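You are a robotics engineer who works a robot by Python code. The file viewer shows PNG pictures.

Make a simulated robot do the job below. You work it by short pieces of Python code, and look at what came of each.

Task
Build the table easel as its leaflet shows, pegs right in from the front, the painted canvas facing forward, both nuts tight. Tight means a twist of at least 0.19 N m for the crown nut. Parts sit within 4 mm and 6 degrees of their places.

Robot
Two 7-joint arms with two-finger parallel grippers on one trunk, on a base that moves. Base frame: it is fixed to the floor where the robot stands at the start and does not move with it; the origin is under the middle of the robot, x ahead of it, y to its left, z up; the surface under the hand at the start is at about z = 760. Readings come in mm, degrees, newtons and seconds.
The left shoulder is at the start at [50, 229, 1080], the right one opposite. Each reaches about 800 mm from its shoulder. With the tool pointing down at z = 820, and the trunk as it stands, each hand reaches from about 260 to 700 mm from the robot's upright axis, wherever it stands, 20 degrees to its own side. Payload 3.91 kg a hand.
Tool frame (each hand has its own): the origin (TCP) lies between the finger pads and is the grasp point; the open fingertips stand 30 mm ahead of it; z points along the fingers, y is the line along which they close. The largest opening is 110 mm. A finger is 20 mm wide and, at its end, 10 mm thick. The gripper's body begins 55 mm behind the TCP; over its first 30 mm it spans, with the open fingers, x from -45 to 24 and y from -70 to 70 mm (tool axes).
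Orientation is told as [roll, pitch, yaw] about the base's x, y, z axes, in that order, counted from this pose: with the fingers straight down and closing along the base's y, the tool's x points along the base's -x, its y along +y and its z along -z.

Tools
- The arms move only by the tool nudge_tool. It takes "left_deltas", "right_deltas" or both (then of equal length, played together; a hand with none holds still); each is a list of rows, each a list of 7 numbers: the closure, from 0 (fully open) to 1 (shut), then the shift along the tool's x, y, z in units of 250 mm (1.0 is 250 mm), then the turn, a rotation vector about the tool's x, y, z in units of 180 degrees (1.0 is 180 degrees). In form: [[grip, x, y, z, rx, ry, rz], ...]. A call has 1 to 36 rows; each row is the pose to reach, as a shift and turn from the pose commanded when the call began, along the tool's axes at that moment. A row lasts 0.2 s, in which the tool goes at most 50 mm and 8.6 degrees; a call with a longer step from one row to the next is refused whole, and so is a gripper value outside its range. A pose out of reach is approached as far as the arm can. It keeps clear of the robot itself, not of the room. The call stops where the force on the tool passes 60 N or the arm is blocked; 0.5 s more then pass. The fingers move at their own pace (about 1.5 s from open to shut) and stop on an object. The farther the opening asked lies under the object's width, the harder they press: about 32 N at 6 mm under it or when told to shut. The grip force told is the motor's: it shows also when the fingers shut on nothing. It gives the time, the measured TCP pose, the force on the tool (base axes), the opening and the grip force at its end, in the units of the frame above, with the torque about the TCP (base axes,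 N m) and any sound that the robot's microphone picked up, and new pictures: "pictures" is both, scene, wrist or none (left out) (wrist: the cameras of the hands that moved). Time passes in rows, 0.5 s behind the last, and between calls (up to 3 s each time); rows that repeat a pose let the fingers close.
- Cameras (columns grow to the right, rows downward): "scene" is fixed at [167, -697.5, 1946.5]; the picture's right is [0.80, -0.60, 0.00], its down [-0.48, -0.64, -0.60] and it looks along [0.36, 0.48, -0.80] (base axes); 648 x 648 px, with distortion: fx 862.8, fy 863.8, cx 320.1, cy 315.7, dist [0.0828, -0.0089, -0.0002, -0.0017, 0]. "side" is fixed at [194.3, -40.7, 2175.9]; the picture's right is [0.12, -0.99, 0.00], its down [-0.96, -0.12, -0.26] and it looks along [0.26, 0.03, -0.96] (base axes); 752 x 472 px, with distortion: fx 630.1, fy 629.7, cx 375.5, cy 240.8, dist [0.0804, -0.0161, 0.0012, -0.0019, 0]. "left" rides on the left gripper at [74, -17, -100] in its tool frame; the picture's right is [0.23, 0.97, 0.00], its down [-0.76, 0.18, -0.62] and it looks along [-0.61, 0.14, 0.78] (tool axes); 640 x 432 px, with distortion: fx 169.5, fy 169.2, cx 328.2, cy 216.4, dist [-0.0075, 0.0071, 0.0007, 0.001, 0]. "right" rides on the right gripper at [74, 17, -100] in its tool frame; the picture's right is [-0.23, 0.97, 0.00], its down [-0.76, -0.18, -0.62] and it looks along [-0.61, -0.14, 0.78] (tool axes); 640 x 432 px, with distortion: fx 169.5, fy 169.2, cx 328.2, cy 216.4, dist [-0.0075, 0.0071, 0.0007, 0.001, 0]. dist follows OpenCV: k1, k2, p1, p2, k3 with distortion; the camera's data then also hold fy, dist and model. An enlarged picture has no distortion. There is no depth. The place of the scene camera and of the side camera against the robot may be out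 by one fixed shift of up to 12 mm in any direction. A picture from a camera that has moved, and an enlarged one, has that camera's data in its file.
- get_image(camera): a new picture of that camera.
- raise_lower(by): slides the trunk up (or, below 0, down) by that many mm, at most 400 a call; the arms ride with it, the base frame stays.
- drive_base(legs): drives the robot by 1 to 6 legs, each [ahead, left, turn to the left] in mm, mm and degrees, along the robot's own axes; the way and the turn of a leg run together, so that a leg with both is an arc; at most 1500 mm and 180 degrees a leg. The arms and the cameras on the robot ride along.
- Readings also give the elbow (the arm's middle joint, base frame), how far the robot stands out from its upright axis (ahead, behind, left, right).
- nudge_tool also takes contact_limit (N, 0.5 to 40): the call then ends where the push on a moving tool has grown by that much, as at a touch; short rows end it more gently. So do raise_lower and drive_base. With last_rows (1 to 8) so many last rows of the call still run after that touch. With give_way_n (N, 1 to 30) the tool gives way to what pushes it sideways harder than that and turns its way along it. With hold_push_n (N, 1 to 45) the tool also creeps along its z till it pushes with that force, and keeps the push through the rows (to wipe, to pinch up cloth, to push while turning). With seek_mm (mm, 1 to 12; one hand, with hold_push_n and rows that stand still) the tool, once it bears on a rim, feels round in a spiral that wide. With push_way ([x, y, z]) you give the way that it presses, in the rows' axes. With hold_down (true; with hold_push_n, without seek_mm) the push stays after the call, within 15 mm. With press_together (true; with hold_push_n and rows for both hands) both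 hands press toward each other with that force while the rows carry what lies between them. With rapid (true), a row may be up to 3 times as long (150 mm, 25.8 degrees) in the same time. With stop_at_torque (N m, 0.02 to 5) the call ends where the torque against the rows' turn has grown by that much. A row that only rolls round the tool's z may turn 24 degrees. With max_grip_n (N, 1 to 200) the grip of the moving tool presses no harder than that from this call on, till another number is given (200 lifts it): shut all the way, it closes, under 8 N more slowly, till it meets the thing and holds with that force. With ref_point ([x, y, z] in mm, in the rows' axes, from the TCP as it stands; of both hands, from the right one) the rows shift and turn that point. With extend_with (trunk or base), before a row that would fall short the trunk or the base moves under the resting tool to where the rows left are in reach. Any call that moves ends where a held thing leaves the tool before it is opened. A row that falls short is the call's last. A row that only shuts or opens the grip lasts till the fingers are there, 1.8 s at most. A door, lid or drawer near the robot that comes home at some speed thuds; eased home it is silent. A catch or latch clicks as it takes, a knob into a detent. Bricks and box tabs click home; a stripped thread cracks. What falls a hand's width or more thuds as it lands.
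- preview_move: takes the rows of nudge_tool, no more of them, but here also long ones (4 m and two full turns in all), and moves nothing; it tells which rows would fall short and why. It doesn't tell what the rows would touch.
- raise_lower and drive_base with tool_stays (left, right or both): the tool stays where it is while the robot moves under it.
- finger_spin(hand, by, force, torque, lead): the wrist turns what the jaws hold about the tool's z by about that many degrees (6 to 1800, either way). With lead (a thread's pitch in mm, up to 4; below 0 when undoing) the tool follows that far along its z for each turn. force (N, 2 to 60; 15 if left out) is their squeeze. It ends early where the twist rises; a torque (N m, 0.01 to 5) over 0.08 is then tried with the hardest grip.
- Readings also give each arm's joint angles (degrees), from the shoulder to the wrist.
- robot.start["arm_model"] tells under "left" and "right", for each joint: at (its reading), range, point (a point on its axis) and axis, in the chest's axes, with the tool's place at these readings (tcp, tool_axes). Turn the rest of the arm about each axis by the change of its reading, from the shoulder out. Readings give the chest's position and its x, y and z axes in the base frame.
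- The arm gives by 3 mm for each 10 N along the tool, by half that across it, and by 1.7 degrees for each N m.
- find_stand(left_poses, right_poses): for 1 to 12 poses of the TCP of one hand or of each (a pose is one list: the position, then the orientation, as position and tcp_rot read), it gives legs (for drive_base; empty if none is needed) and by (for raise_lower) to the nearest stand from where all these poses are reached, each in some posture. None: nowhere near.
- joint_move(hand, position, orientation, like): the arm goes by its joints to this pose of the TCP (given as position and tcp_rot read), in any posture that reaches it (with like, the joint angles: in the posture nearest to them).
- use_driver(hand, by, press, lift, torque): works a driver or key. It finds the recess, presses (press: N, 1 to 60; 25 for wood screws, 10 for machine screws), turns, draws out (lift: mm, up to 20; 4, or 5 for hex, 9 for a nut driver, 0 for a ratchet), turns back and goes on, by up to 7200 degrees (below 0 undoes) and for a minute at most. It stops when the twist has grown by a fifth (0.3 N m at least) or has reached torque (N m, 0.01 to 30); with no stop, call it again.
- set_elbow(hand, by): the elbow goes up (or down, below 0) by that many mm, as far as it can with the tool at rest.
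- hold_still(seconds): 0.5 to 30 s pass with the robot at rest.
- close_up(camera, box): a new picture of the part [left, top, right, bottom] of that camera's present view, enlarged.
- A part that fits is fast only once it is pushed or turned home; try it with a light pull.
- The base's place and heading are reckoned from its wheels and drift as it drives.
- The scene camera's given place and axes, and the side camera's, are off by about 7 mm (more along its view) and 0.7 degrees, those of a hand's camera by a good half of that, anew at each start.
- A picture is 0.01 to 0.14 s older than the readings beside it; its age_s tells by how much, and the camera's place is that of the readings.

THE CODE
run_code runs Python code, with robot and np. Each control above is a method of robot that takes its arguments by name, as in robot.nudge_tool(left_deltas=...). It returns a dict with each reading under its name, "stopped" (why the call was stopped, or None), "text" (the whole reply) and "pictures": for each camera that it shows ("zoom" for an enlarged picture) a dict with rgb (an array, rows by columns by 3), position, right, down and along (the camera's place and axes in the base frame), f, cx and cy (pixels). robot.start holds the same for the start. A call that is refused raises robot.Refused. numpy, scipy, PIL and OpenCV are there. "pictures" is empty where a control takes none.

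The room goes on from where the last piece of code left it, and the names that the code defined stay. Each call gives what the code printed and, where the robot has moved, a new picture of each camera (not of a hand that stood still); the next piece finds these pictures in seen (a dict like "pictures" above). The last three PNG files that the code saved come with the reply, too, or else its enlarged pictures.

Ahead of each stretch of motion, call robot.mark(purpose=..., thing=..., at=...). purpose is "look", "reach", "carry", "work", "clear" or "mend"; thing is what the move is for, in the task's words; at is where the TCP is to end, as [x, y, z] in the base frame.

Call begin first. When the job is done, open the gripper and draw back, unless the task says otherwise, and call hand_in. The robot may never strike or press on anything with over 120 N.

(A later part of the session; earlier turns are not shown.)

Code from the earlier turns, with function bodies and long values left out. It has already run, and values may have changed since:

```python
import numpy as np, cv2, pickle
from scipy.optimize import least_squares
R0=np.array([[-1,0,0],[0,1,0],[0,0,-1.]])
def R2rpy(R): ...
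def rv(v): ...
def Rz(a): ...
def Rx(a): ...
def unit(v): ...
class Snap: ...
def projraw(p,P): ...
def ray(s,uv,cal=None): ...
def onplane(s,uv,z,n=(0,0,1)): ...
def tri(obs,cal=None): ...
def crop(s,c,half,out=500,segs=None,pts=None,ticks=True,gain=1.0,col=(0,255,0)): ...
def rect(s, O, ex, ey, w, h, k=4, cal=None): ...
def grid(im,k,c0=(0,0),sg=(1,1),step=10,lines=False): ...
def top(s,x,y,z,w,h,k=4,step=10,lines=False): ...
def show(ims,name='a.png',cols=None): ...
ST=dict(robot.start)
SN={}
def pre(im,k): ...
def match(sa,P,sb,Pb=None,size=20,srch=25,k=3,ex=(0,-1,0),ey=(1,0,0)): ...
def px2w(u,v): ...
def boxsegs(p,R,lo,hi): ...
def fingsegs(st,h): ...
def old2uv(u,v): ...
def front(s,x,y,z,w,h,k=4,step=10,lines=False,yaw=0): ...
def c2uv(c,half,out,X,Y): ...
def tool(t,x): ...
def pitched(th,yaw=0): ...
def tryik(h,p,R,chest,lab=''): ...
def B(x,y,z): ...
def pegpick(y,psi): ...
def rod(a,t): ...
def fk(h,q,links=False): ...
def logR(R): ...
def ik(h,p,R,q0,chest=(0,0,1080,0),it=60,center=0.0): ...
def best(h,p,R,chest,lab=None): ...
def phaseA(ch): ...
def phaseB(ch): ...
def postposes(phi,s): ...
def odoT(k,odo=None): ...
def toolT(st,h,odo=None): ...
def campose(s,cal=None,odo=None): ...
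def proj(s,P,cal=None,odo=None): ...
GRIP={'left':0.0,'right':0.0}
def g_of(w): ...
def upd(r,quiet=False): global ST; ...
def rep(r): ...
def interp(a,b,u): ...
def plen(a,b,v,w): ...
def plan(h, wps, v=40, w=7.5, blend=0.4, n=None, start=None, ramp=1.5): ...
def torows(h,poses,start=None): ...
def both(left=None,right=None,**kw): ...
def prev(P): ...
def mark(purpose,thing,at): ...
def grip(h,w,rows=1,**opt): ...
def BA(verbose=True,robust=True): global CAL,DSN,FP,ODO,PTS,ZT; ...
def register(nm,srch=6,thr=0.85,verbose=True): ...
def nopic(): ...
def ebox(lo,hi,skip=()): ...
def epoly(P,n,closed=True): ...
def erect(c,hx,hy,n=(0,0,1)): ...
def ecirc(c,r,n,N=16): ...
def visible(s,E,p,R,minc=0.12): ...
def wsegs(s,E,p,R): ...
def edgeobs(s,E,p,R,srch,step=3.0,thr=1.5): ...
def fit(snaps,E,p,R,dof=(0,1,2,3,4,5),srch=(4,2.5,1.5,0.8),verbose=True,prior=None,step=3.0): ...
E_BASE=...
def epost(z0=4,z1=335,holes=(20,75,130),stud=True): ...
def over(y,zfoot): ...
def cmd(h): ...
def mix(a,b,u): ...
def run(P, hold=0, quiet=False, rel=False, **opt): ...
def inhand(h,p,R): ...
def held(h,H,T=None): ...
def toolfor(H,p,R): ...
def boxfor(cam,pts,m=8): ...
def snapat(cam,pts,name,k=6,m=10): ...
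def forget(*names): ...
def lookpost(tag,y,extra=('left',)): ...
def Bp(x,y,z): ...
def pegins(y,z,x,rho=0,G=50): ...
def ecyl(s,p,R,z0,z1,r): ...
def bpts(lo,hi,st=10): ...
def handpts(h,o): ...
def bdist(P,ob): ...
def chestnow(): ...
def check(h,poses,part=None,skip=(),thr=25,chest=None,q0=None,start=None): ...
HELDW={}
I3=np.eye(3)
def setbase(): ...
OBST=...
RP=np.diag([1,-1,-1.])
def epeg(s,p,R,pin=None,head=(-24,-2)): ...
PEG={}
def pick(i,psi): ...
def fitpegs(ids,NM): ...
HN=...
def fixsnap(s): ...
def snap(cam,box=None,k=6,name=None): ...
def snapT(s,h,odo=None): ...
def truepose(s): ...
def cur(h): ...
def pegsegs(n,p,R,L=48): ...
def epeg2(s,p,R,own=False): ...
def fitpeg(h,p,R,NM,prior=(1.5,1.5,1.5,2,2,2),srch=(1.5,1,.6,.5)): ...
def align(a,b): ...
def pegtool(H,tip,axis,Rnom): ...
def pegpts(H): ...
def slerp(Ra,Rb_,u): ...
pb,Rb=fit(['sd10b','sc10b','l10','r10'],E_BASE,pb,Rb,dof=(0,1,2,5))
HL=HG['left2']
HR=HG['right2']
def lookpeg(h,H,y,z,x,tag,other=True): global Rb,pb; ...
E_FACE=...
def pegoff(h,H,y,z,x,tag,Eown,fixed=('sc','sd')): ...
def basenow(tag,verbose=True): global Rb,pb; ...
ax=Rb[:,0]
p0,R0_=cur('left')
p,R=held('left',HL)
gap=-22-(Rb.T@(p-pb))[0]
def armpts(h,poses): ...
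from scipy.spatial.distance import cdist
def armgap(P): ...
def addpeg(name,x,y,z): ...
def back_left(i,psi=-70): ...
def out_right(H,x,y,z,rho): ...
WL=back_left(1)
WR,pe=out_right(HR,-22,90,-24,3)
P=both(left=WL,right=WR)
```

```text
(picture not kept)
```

```python
def release(h,w,thing):
    mark('clear',thing,cur(h)[0]); r=robot.nudge_tool(**{h+'_deltas':[[g_of(w),0,0,0,0,0,0]]}); GRIP[h]=g_of(w); HELDW[h]=0; upd(r,True); print('released',h,r[h+'_opening'],r[h+'_ft_force'],[l for l in r['text'].split('\n') if 'sound' in l or 'hear' in l])
release('left',28,'peg')
mark('carry','peg',pe)
r=run(P)
ims=lookpeg('right',HR,90,-24,-22,'14')
o1,o2=pegoff('right',HR,90,-24,-22,'14',E_FACE)
```

```text
released left 28.3 [0.0, -0.5, -0.2] []
t 56.6 stopped: None
 l p [696.1  36.  862.9] rpy [ -0.4  50.1 109.8] F [-0.4, -0.1, 0.8] T [-0.01, 0.0, -0.02] open 28.3 g 0.0 q [86, 27, -79, 46, -57, 64, -60] el [355, 251, 965]
 r p [403.   34.9 817.6] rpy [  3.8 -39.7  -7.7] F [-0.4, 0.0, -0.3] T [0.0, -0.02, 0.0] open 12.8 g 31.4 q [111, -15, -106, 99, -110, 83, -56] el [347, -231, 1079]
 chest [20.0, -100.5, 979.3] {"left joints allow a turn about the tool's z of": [110.0, -250.0], "right joints allow a turn about the tool's z of": [250.0, -120.0]}
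 left rows 25 miss [0.5 0.7 0.6] rot [-0.  -0.3  0.1]
 right rows 25 miss [-0.2 -0.6  0.5] rot [-0.1 -0.1  0. ]
fit p [497.83 -62.57 825.  ] eul [ 0.    0.   -4.93] {'sd14': (293, 0.18), 'sc14': (278, 0.15)}
pred tip-hole [-6.    0.2  -0.33] axis [100.    0.1   0.1]
fit p [497.34 -62.85 824.5 ] eul [ 0.03  0.   -4.93] {'r14': (142, 0.12)}
own camera: tip-hole [-5.53  0.52  0.12]
fit p [431.86  33.63 801.72] eul [90.68 54.8  85.7 ] {'sc14': (72, 0.03), 'sd14': (94, 0.15)}
fixed cameras: tip-hole [-6.    0.22  0.4 ] axis [100.    0.1  -0.7]
at 57 s; pictures: scene, right, left, side, a.png
```

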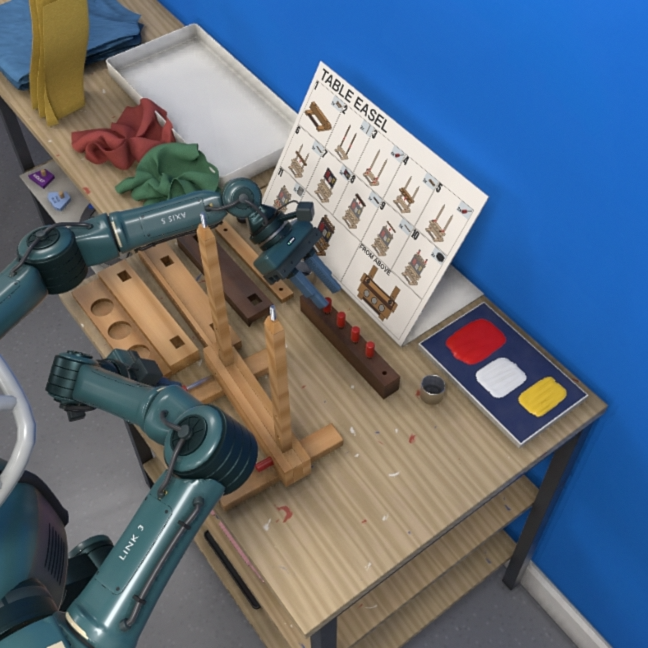

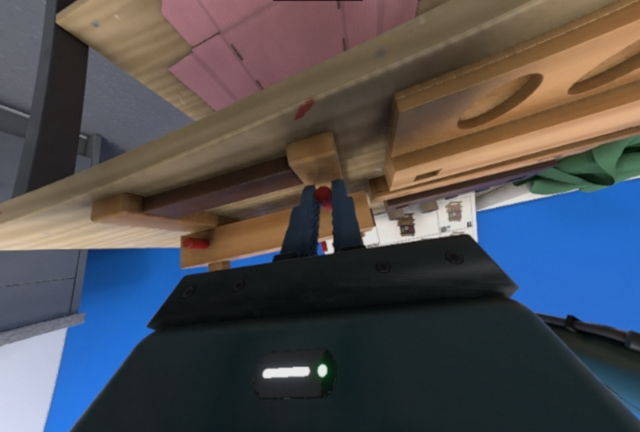

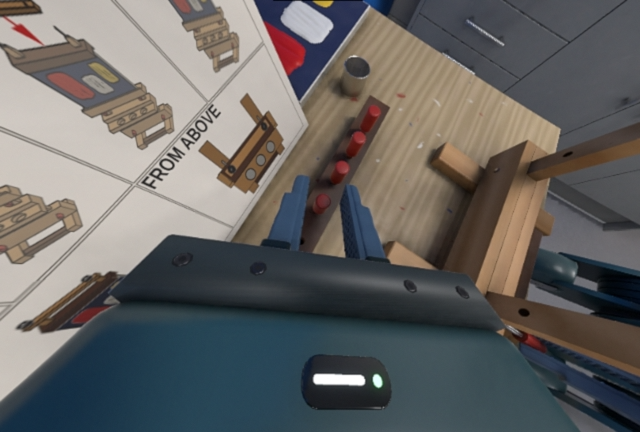

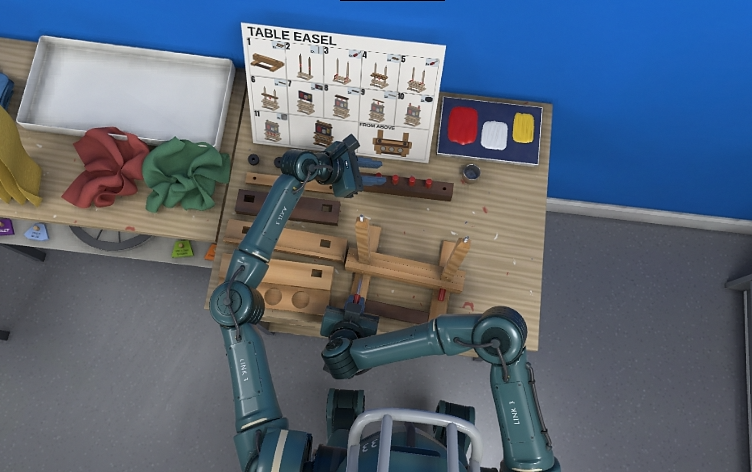

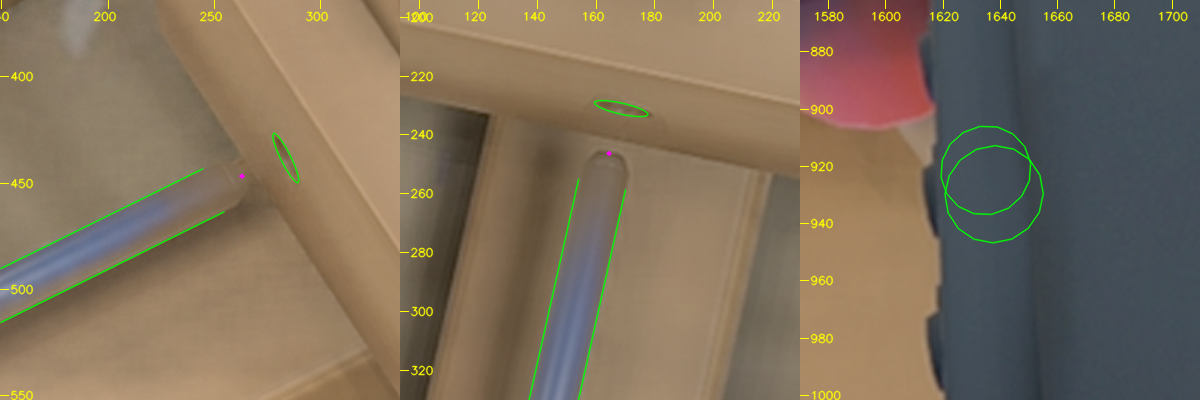

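```python
def pushpeg(h,H,x,y,z,off,tag,first=17):
    p0,R0_=cur(h); mark('work','peg',p0+Rb[:,0]*(46-off[0])); b0=Bp(x,y,z)
    c=np.array([0,-off[1],-off[2]])
    r=run({h:plan(h,[(p0+Rb@(c+[2.5,0,0]),R0_,None,3),(p0+Rb@(c+[first-off[0],0,0]),R0_,None,4.5)],ramp=0.5,blend=0.1)},rel=True,contact_limit=4.5,quiet=True)
    print('stage 1',r['stopped'],'moved',Rb.T@(cur(h)[0]-p0),'F',r[h+'_ft_force'],'T',r[h+'_wrist_torque'])
    mv=basenow(tag+'a')
    if r['stopped'] or np.abs(mv).max()>2.0: return False
    p1,R1=cur(h); gap=46-off[0]-(Rb.T@(p1-p0))[0]+(Rb.T@(Bp(x,y,z)-b0))[0]
    F=Rb.T@(np.array(r[h+'_ft_force'])+[0,0,0.3]); c=np.clip(F*0.22,-1.2,1.2)*[0,1,1]*(np.abs(F)>1.3)
    r=run({h:plan(h,[(p1+Rb@(c+[4,0,0]),R1,None,4),(p1+Rb@(c+[gap+1.3,0,0]),R1,None,4.5)],ramp=0.5,blend=0.1)},rel=True,contact_limit=8,quiet=True)
    print('stage 2',r['stopped'],'gap',round(gap,1),'moved',Rb.T@(cur(h)[0]-p1),'F',r[h+'_ft_force'],'T',r[h+'_wrist_torque'],'open',r[h+'_opening'])
    basenow(tag+'b'); p,R=held(h,H); print('shoulder from face',(Rb.T@(p-pb))-[x,y,z])
    show([crop(SN[f+tag+'b'],Bp(x-3,y,z),30,400,wsegs(SN[f+tag+'b'],ecirc((x,y,z),7,(-1,0,0)),pb,Rb),gain=1.5) for f in('sc','sd')],'a.png')
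    return True
ok=pushpeg('right',HR,-22,90,-24,np.array([-5.8,0.35,0.25]),'15')
if not ok: nopic()
```

```text
stage 1 None moved [21.74  0.05  0.01] F [0.1, -0.7, 0.0] T [0.0, 0.04, 0.01]
base moved at L,R [[0.0, 0.0], [0.0, 0.0]] [497.8 -62.6 825. ] -4.93
stage 2 None gap 30.1 moved [30.67 -1.87 -0.6 ] F [-2.0, -1.1, 0.6] T [-0.01, 0.01, 0.0] open 12.8
base moved at L,R [[0.4, 0.1], [0.1, 0.1]] [498.1 -62.5 825. ] -5.04
shoulder from face [-0.07 -1.84 -1.08]
at 60 s; pictures: scene, right, side, a.png
```

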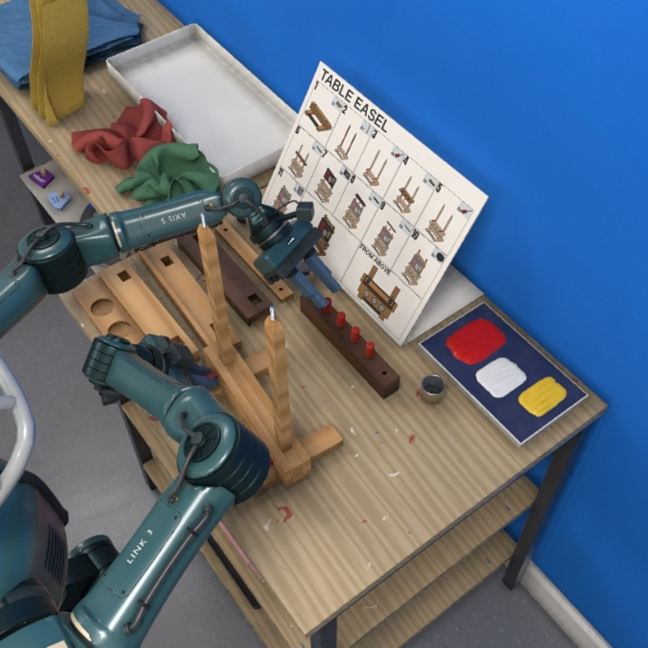

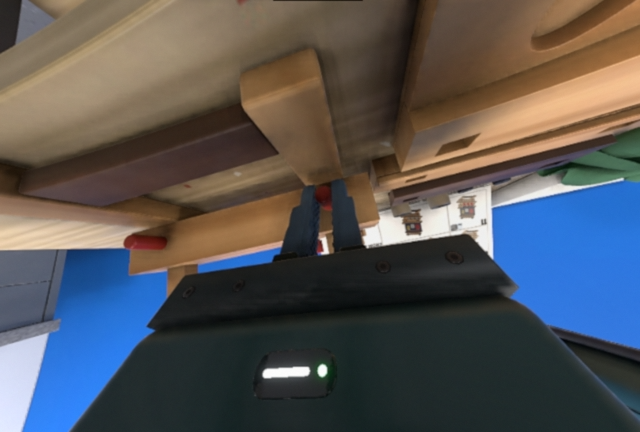

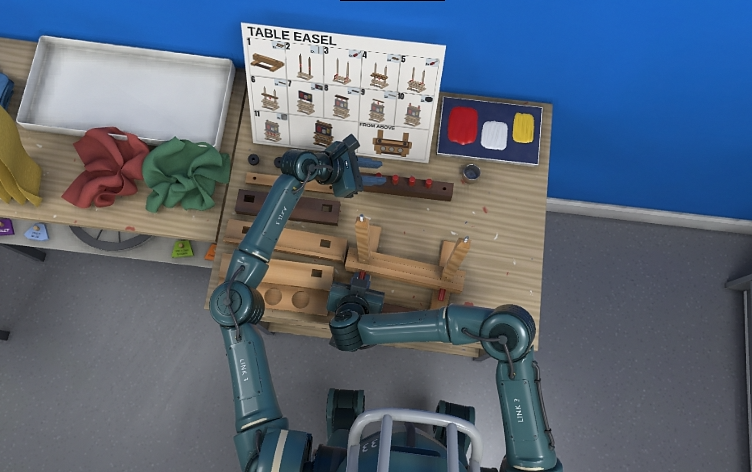

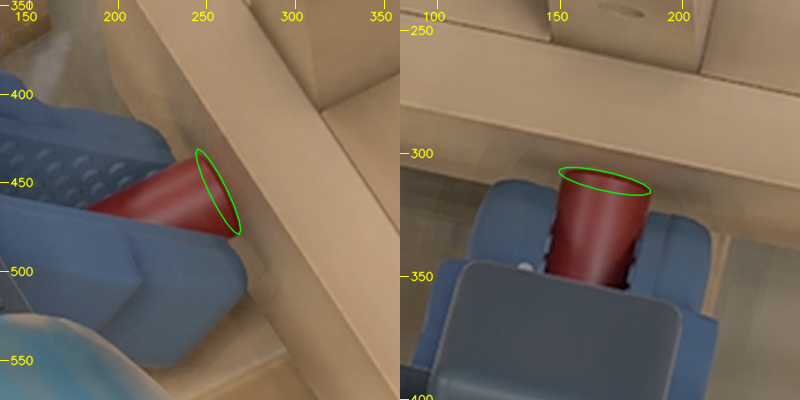

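```python
addpeg('pLlo',-22,90,-24)
def ownpeg(h,H,n):
    p,R=held(h,H,truepose(SN[n]))
    for sr in(2,1.2,.6):
        p,R=fit([n],{n:epeg2(SN[n],p,R,True)},p,R,dof=(0,1,2),srch=(sr,),step=1.0,prior=(1.5,1.5,1.5,1,1,1),verbose=False)
    tp,tR=truepose(SN[n]); return tR.T@(p-tp)
HREF={'left':HL,'right':HR}
BIAS={h:HREF[h][0]-ownpeg(h,HREF[h],h[0]+'10') for h in HREF}; print(BIAS)
def takepeg(h,i,psi,tag):
    n=h[0]+tag; snap(h,[220,0,560,260] if h=='left' else [100,0,440,260],6,n); register(n,verbose=False); BA(False)
    snapat('side',[PEG[i]],'sd'+tag); snapat('scene',[PEG[i]],'sc'+tag)
    old=PEG[i].copy(); fitpegs([i],[n,'sd2','sc2']); assert np.abs(PEG[i]-old).max()<2
    p,R=pick(i,psi); mark('reach','peg',p)
    run(both(**{h:[(p,R,24)]},v=12),rel=True,quiet=True)
    r=robot.nudge_tool(**{h+'_deltas':[[1,0,0,0,0,0,0]]}); GRIP[h]=1.0; upd(r,True); print('grip',r[h+'_opening'],r[h+'_ft_force'],'miss',cur(h)[0]-p)
    assert 11<ST[h+'_opening']<15
    H=inhand(h,PEG[i],RP); H=(np.array([H[0][0],-0.3,H[0][2]]),HREF[h][1]); HELDW[h]=14
    snap(h,[275,160,380,232],6,n+'h'); q=ownpeg(h,H,n+'h')+BIAS[h]; print('in hand',H[0],'->',q)
    mark('carry','peg',cur(h)[0]+[0,0,60])
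    r=run(both(**{h:[(cur(h)[0]+[0,0,60],)]},v=18),rel=True,quiet=True); print('lifted',r['stopped'],r[h+'_ft_force'])
    del OBST[f'peg{i}']
    snap(h,[275,160,380,232],6,n+'h'); q=ownpeg(h,(q,H[1]),n+'h')+BIAS[h]; print('in hand after lift',q)
    H=(q,H[1]); p,R=held(h,H); s=SN[n+'h']
    show(crop(s,p-R[:,2]*20,18,300,wsegs(s,epeg2(s,p,R,True),p,R),gain=1.5),'h.png')
    return H
HL=takepeg('left',1,-70,'16')
def back_right(i,psi=60):
    p0,R0_=cur('right'); pr,Rr=pick(i,psi)
    W=[(p0+[-24,0,45],R0_,28),([365,-130,p0[2]*0.4+565],slerp(R0_,Rr,0.12)),([440,-290,925],slerp(R0_,Rr,0.45)),([610,-270,915],slerp(R0_,Rr,0.85)),(pr+[0,0,48],Rr),(pr+[0,0,24],Rr,28,15)]
    if p0[1]<-80: del W[1]
    return W
def out_left(H,x,y,z,rho):
    p0,R0_=cur('left'); pe,Re=pegtool(H,Bp(x-6,y,z),Rb[:,0],Rb@Rx(rho)@pitched(40))
    W=[([600,150,925],slerp(R0_,Re,0.15)),([430,135,930],slerp(R0_,Re,0.55)),([375,-30,pe[2]*0.4+560],slerp(R0_,Re,0.9)),(pe+[-15,0,18],Re),(pe,Re,None,15)]
    if y>0: del W[2]
    return W,pe
HELDW['right']=0; GRIP['right']=g_of(28)
WR=back_right(4); WL,pe=out_left(HL,-8,-90,31,0)
P=both(left=WL,right=WR)
check('left',P['left'],pegpts(HL),thr=30); check('right',P['right'],thr=30); armgap(P); prev(P)
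GRIP['right']=1.0
```

```text
{'left': array([ 0.67, -0.8 , -1.  ]), 'right': array([ 0.7 , -0.31, -0.79])}
fit p [700.75  20.9  809.37] eul [180.   0.   0.] {'l16': (28, 0.04), 'sd2': (28, 0.06), 'sc2': (28, 0.09)}
grip 12.2 [0.0, -0.1, 0.4] miss [-0.15 -0.4  -0.13]
in hand [-12.49  -0.3   30.19] -> [-12.06  -0.25  30.57]
lifted None [0.7, 0.2, -0.6]
in hand after lift [-11.95  -0.14  30.18]
left 26 rows; ik margin 7 err 0.0 q [ 115.    7. -101.  121. -110.   83.  -69.] el [ 352.  146. 1108.] {'part/postR': (6, 25), 'part/rack': (25, 0), 'part/beam': (28, 25)}
right 26 rows; ik margin 10 err 0.0 q [ 90.  17. -88.  55. -68.  46. -31.] el [ 372. -401.  978.] {'fing/beam': (4, 0), 'fing/peg4': (4, 25), 'fing/pLlo': (5, 0), 'fing/footL': (10, 0), 'fing/peg3': (17, 25), 'fing/postL': (25, 0), 'fing/table': (30, 0)}
arm gap 79 at 0
{'left': 26, 'right': 26} every row is in reach
at 63 s; pictures: scene, left, side, h.png
```

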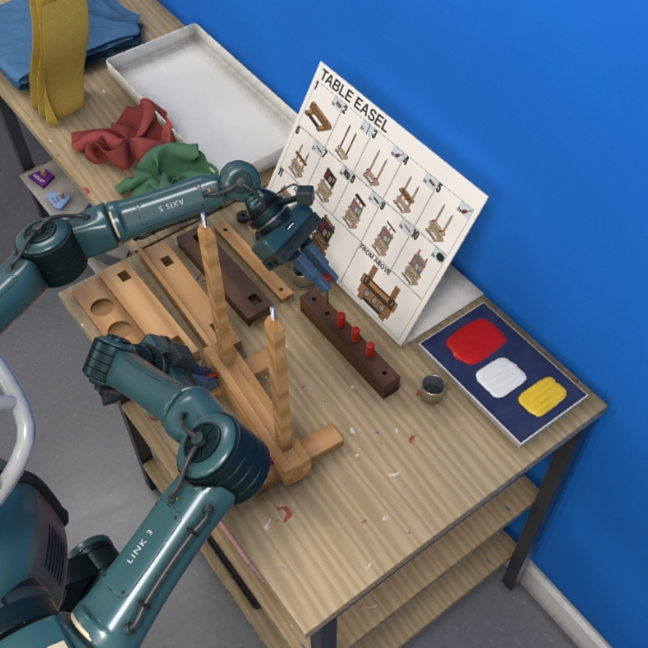

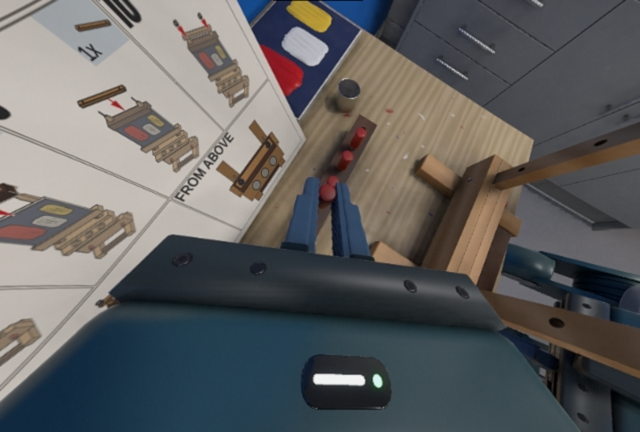

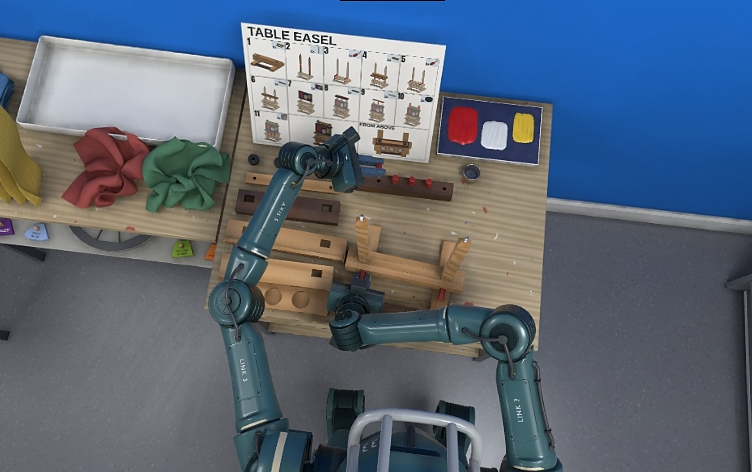

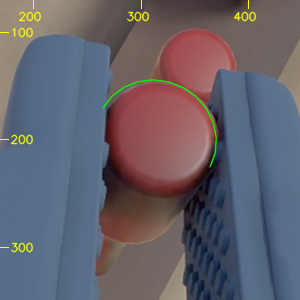

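```python
release('right',28,'peg')
mark('carry','peg',pe)
r=run(P)
def shiftE(E,d): return [(a+d,b+d,n0,n1) for a,b,n0,n1 in E]
E_OWN=ebox((-22,-130,-44),(22,130,0),skip=[(1,0,0)])
for y in(90,-90): E_OWN+=shiftE(epost(46,200,(75,130)),np.array([0,y,-44.]))
ims=lookpeg('left',HL,-90,31,-8,'17')
o1,o2=pegoff('left',HL,-90,31,-8,'17',E_OWN)
```

```text
released right 27.6 [0.5, -0.1, 0.1] []
t 69.6 stopped: None
 l p [ 404.2 -143.7  872.4] rpy [ -0.3 -39.9  -5.6] F [1.0, 0.4, 0.0] T [0.0, 0.02, 0.0] open 12.2 g 31.8 q [108, 8, -96, 121, -114, 89, -71] el [365, 154, 1080]
 r p [ 694.3 -105.6  862.5] rpy [  -0.2   50.2 -120.1] F [0.6, 1.0, 0.1] T [-0.02, 0.0, 0.02] open 27.6 g 0.1 q [91, 17, -90, 55, -65, 45, -32] el [370, -399, 984]
 chest [20.0, -100.5, 979.3] {"left joints allow a turn about the tool's z of": [110.0, -260.0], "right joints allow a turn about the tool's z of": [240.0, -140.0]}
 left rows 26 miss [2.2 0.3 0.9] rot [-0.2 -0.  -0.2]
 right rows 26 miss [1.2 0.6 0.2] rot [0.2 0.  0. ]
fit p [498.45 -62.56 825.  ] eul [ 0.    0.   -5.16] {'sd17': (286, 0.21), 'sc17': (283, 0.16)}
pred tip-hole [-4.89  0.03  0.32] axis [100.   -0.1   0.2]
fit p [497.46 -63.73 824.27] eul [ 0.1   0.01 -5.16] {'l17': (309, 0.18)}
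own camera: tip-hole [-4.02  1.34  1.2 ]
fit p [ 431.78 -145.94  857.43] eul [-90.63  19.71 -95.77] {'sc17': (78, 0.09), 'sd17': (88, 0.17)}
fixed cameras: tip-hole [-4.91  0.65  0.96] axis [100.   -0.7  -1. ]
at 70 s; pictures: scene, right, left, side, a.png
```

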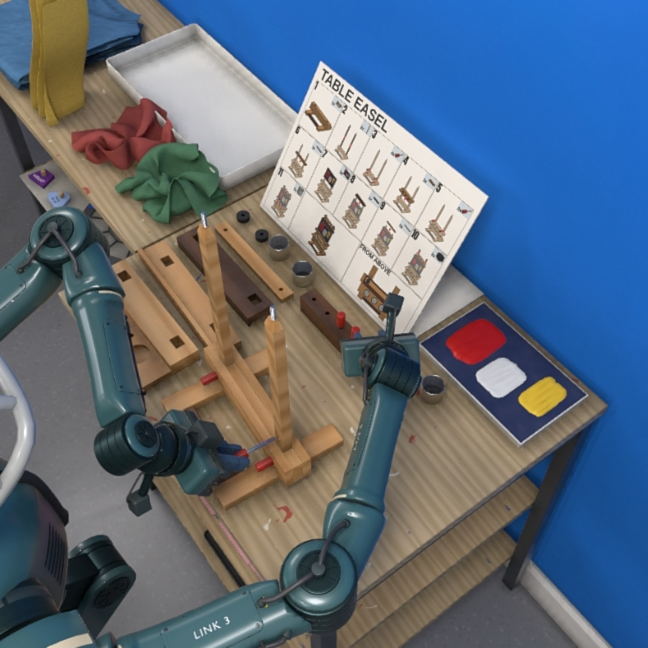

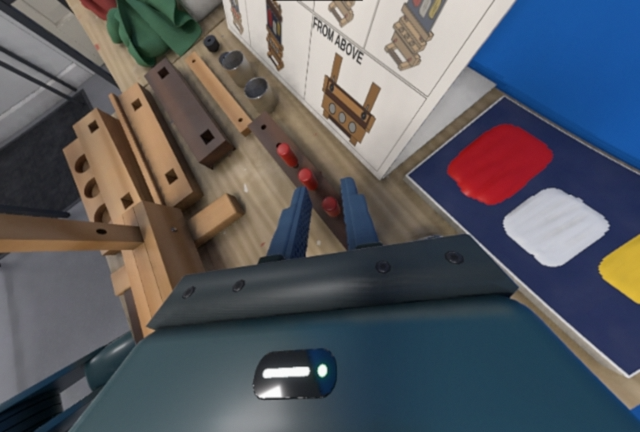

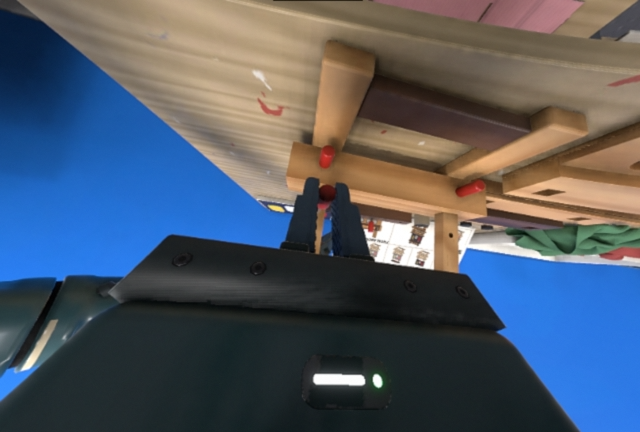

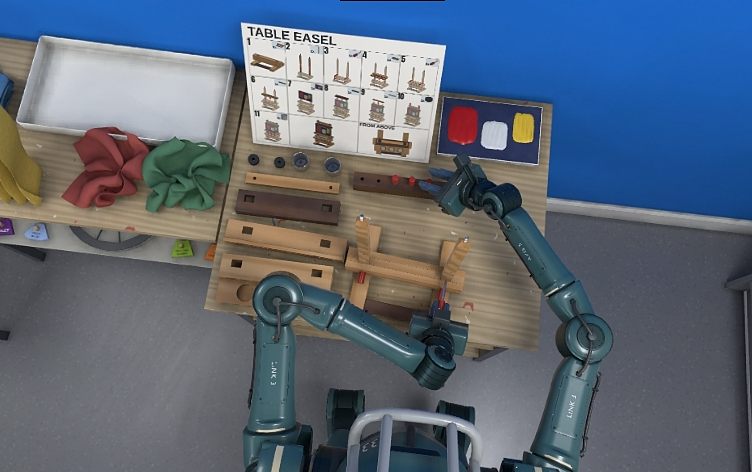

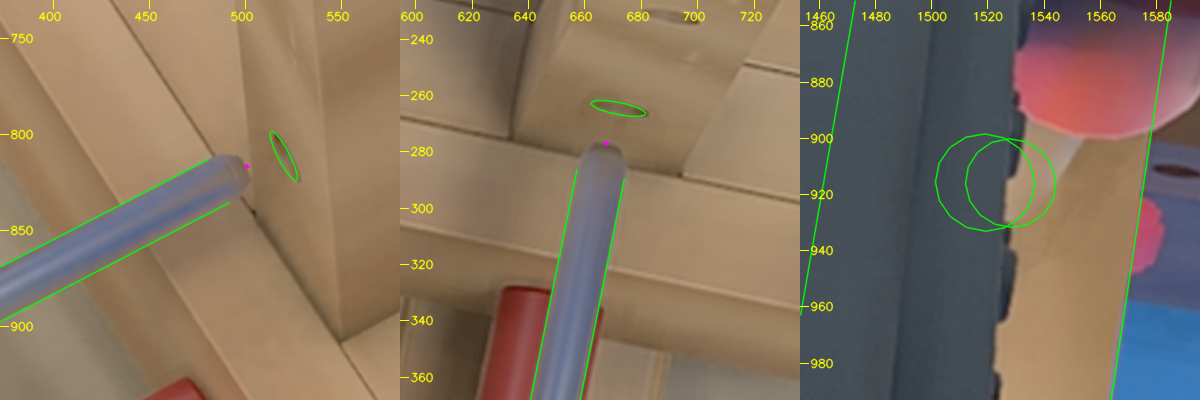

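```python
ok=pushpeg('left',HL,-8,-90,31,np.array([-4.7,0.7,1.0]),'18')
if ok:
    addpeg('pRmid',-8,-90,31)
    HR=takepeg('right',4,60,'19')
else: nopic()
```

```text
stage 1 None moved [21.15  0.3  -1.91] F [-0.2, 0.2, -0.1] T [-0.03, 0.02, 0.02]
base moved at L,R [[-0.0, 0.0], [0.0, 0.0]] [498.5 -62.5 825. ] -5.15
stage 2 None gap 29.6 moved [28.65  0.77  1.6 ] F [-0.7, -1.3, -0.8] T [0.01, -0.02, 0.0] open 12.5
base moved at L,R [[-0.0, -0.0], [-0.1, -0.0]] [498.4 -62.6 825. ] -5.17
shoulder from face [-1.01  1.09  0.02]
fit p [700.99 -92.96 809.22] eul [180.   0.   0.] {'r19': (28, 0.1), 'sd2': (28, 0.03), 'sc2': (28, 0.05)}
grip 12.6 [0.3, 1.1, 0.5] miss [1.47 0.76 0.03]
in hand [-13.2   -0.3   29.52] -> [-10.89  -0.17  28.65]
lifted None [0.7, 0.1, -0.8]
in hand after lift [-10.17  -0.02  27.21]
at 77 s; pictures: scene, right, left, side, a.png, h.png
```

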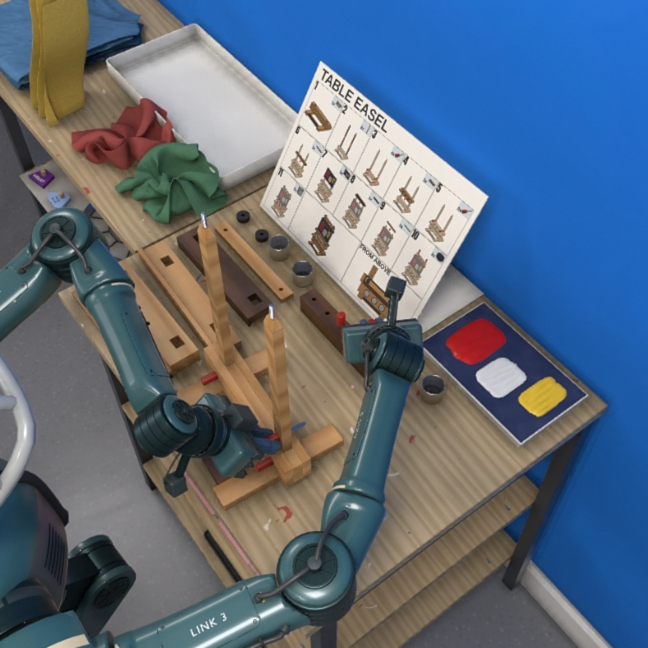

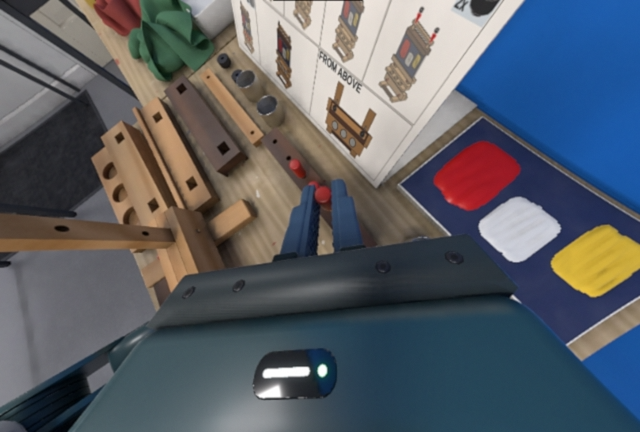

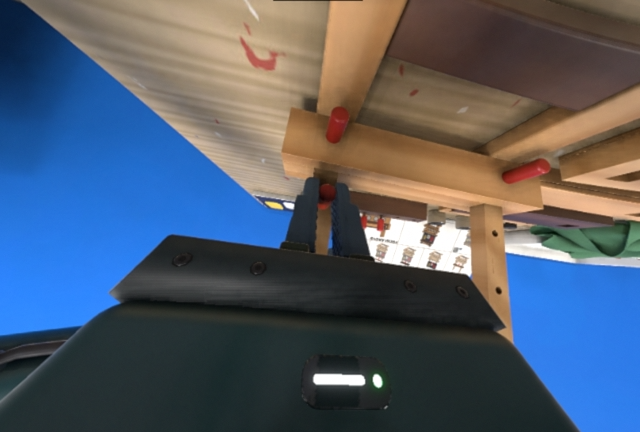

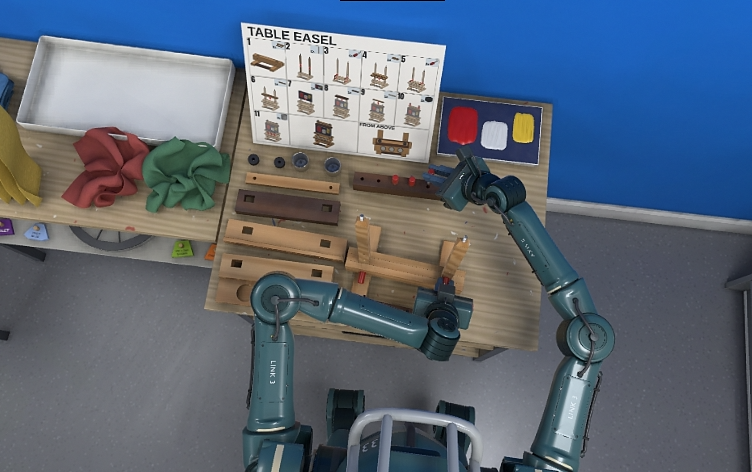

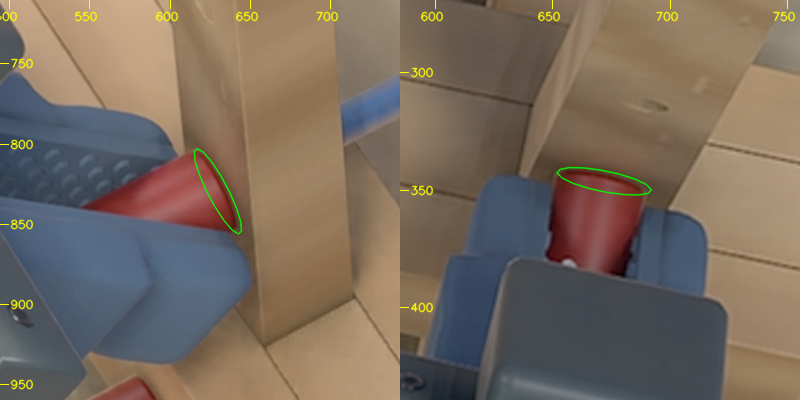

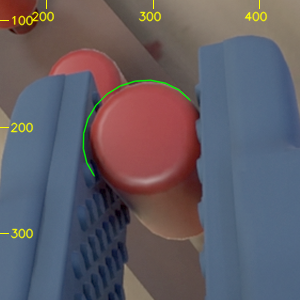

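```python
def slide(h,q,H):
    d=unit(q-26*H[1][:,2]-HN[h][0]); a=H[1][:,2]; return q+d*((H[0]-q)@a)/(d@a)
_own=ownpeg
RAW={h:slide(h,_own(h,HREF[h],h[0]+'10'),HREF[h]) for h in HREF}; BIAS={h:HREF[h][0]-RAW[h] for h in HREF}; print(BIAS)
def ownpeg(h,H,n): return slide(h,_own(h,(H[0]-BIAS[h],H[1]),n),H)
HR=(np.array([-13.2,-0.3,29.52]),HR[1]); HR=(ownpeg('right',HR,'r19h')+BIAS['right'],HR[1]); print(HR[0])
def sideview(n,x0,x1,y,z,hh=20,k=10):
    im=rect(SN[n],Bp((x0+x1)/2,y,z),Rb[:,0],unit(np.cross(campose(SN[n])[0]-Bp(0,y,z),Rb[:,0])),x1-x0,hh,k)
    return grid(im,k,((x0+x1)/2,0),(1,1),5)
snapat('scene',[Bp(-40,-90,31),Bp(50,-90,31),Bp(-60,90,-24),Bp(-60,-90,-24)],'sc20'); snapat('side',[Bp(-40,-90,31),Bp(50,-90,31),Bp(-60,90,-24),Bp(-60,-90,-24)],'sd20')
show([sideview('sc20',-55,45,-90,31),sideview('sc20',-55,45,-90,-24),sideview('sd20',-55,45,90,-24)],'a.png',1)
```

```text
{'left': array([ 0.04, -0.62,  0.06]), 'right': array([ 0.15, -0.43,  0.18])}
[-12.08  -0.53  30.87]
at 77 s; pictures: a.png
```

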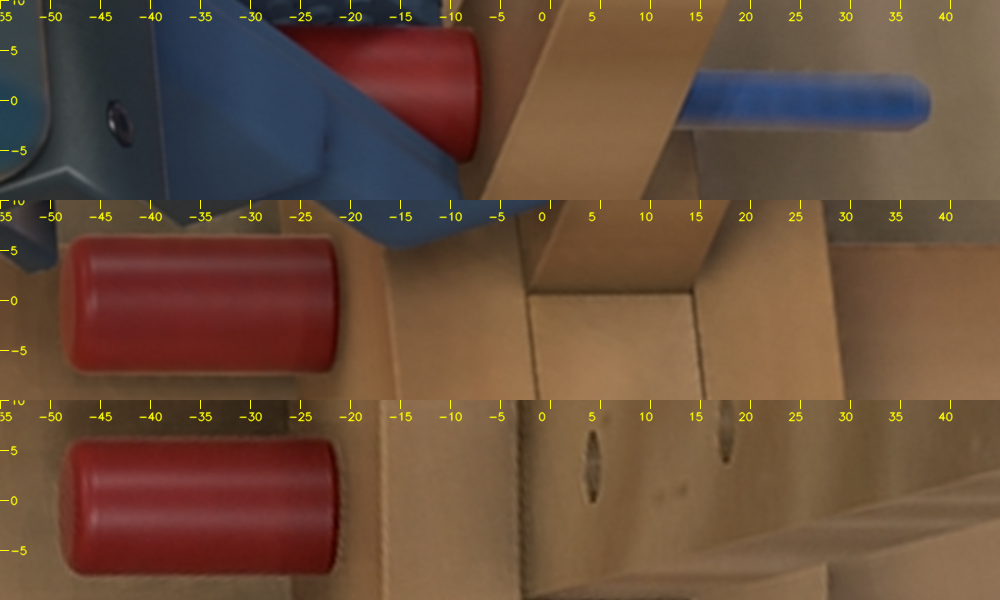

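```python
def handsegs(T,h,cam=((64,-17,-126),(98,17,-92))):
    p,R=T; sy=-17 if h=='left' else 17
    sg=boxsegs(p,R,(-45,-60,-100),(24,60,-55))
    cp=p+R@HN[h][0]; cR=R@HN[h][1]
    sg+=boxsegs(cp,cR,(-13,-13,-26),(13,13,0))
    for z,r in((-120,42),(-150,42)): sg+=[(p+R@a,p+R@b) for a,b,_,_ in ecirc((0,0,z),r,(0,0,1))]
    return sg
ims=[]
for n,h in(('sd0','left'),('sc0','right'),('sc1','left'),('sd2','left')):
    T=toolT(SN[n].st,h); q=np.array(SN[n].st[h+'_joint angles']); _,_,J,A=fk(h,q,True); w=T[0]-190*T[1][:,2]
    sg=handsegs(T,h)
    for d in(-40,40): sg+=[(a,b) for a,b,_,_ in ecirc(w+A[5]*d,38,A[5])]
    ims.append(crop(SN[n],T[0]+T[1]@[25,0,-125],115,600,sg,gain=1.7,ticks=False))
show(ims,'a.png',2)
```

```text
at 77 s; pictures: a.png
```

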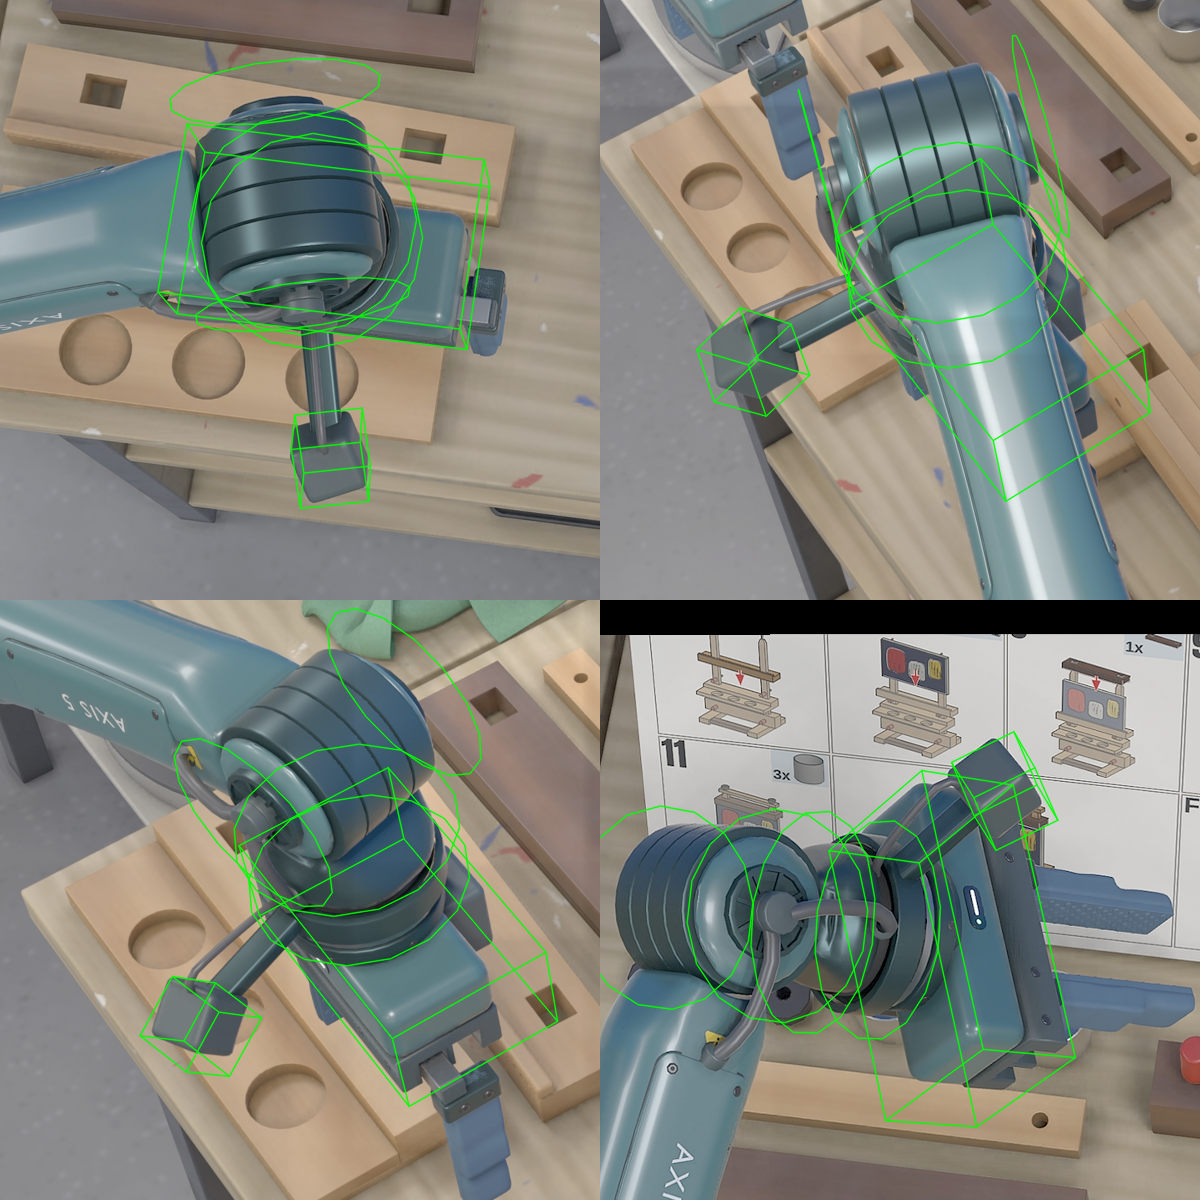

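```python
def handpts(h,o):
    F=np.vstack([bpts((-10,o/2,5),(10,o/2+11.5,30),7),bpts((-10,o/2,-30),(10,o/2+17,5)),bpts((-14,o/2-2,-55),(14,o/2+20,-30))]); F=np.vstack([F,F*[1,-1,1]])
    a=np.arange(16)*np.pi/8; Wc=np.vstack([np.c_[38*np.cos(a),38*np.sin(a),np.full(16,z)] for z in(-105,-120,-135,-150)])
    C=np.vstack([HN[h][0]+bpts((-12,-12,-24),(12,12,0),8)@HN[h][1].T,np.linspace((30,0,-130),HN[h][0]+[5,0,-12],6)])
    return {'fing':F,'body':np.vstack([bpts((-45,-58,-100),(24,58,-55),10),Wc]),'cam':C}
src=open('lib11.py').read(); i=src.index('def check'); j=src.index('HELDW={}')
exec(src[i:j].replace("(J[5:6],60)","(J[5:6],47)").replace("15),45)","25),np.linspace(48,35,25))").replace("d=bdist(P,ob).min()-r","d=(bdist(P,ob)-r).min()"))
def fitdims(NM,mk,p,R,d0,names,dof=(0,1,5)):
    # fit pose and a few dimensions; mk(d) gives the edges
    d=np.array(d0,float); p=np.array(p,float); dof=list(dof)
    for sr in(2.5,1.5,1,.7):
        E0=mk(d); O=[]
        for n in NM:
            s=SN[n]
            for k,e in enumerate(E0):
                o=edgeobs(s,[e],p,R,sr,5.0)
                if o is not None and len(o[0]): O.append((s,k,(o[0]-e[0])@(e[1]-e[0])/((e[1]-e[0])@(e[1]-e[0])),o))
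        def res(x):
            dd=np.zeros(6); dd[dof]=x[:len(dof)]; pp,RR=p+dd[:3],rv(dd[3:])@R; E=mk(d+x[len(dof):]); r=[]
            for s,k,u,o in O:
                W=pp+(E[k][0]+u[:,None]*(E[k][1]-E[k][0]))@RR.T; r.append(((proj(s,W)-o[1])*o[2]).sum(1)/o[3])
            return np.concatenate(r+[0.1*(d+x[len(dof):]-np.array(d0))])
        o=least_squares(res,np.zeros(len(dof)+len(d)),loss='cauchy',f_scale=max(.2,sr/5),max_nfev=12); dd=np.zeros(6); dd[dof]=o.x[:len(dof)]; p,R=p+dd[:3],rv(dd[3:])@R; d=d+o.x[len(dof):]
    print('p',p.round(1),'yaw',R2rpy(R@R0)[2].round(2),dict(zip(names,d.round(1).tolist())),'med',np.median(np.abs(o.fun)).round(2)); return p,R,d
# origin: underside, midway between the holes
def mk_tray(d):
    H,h2,L,xb,xs,xf,hx,hy=d
    return erect(((xb+xs)/2,0,H),(xb-xs)/2,L)+epoly([(xs,L,h2),(xf,L,h2),(xf,-L,h2),(xs,-L,h2)],(0,0,1),False)+erect((0,90,H),hx,hy)+erect((0,-90,H),hx,hy)
TRAY=fitdims(['l0','l1','r0','r1','sd2','sc2','sc1'],mk_tray,[473,221,ZT],I3,[27.5,14,125,20,-34,-89,8.6,11.6],'H h2 L xb xs xf hx hy'.split())
def mk_ledge(d):
    H,h2,L,xb,xs,xf,hx,hy=d
    return epoly([(xs,L,H),(xb,L,H),(xb,-L,H),(xs,-L,H)],(0,0,1),False)+erect(((xs+xf)/2,0,h2),(xs-xf)/2,L)+erect((0,90,H),hx,hy)+erect((0,-90,H),hx,hy)
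LEDGE=fitdims(['l1','r0','r1','sd2','sc2','r9'],mk_ledge,[547.7,212.5,ZT],Rz(-2.9),[20,30,138,20,-25,-33,8.6,11.6],'H h2 L xb xs xf hx hy'.split())
def mk_clamp(d):
    H,L,xb,xf,hx,hy=d
    return erect(((xb+xf)/2,0,H),(xb-xf)/2,L)+erect((0,90,H),hx,hy)+erect((0,-90,H),hx,hy)
CLAMP=fitdims(['l0','r0','sd0','sd1','sc0','sc1','r9'],mk_clamp,[625.5,220.7,ZT],I3,[25,118,20,-33,8.6,11.6],'H L xb xf hx hy'.split())
ims=[]
for T,mk,ns in((TRAY,mk_tray,('sc2','r1')),(LEDGE,mk_ledge,('sc2','r9')),(CLAMP,mk_clamp,('sc0','r9'))):
    for n in ns: ims.append(crop(SN[n],T[0]+T[1]@[-15,-110,15],50,400,wsegs(SN[n],mk(T[2]),T[0],T[1]),gain=1.5,ticks=False))
show([ims[i] for i in(0,2,4,1,3,5)],'a.png',3)
```

```text
p [471.2 220.9 760.7] yaw -0.01 {'H': 27.6, 'h2': 13.5, 'L': 124.8, 'xb': 20.0, 'xs': -33.9, 'xf': -87.8, 'hx': 8.6, 'hy': 11.6} med 0.04
p [547.4 212.7 760.7] yaw -2.81 {'H': 19.7, 'h2': 26.8, 'L': 137.7, 'xb': 20.0, 'xs': -25.5, 'xf': -33.7, 'hx': 8.6, 'hy': 11.6} med 0.08
p [626.  220.9 760.7] yaw -0.02 {'H': 24.4, 'L': 117.8, 'xb': 20.1, 'xf': -32.8, 'hx': 8.7, 'hy': 11.7} med 0.1
at 77 s; pictures: a.png
```

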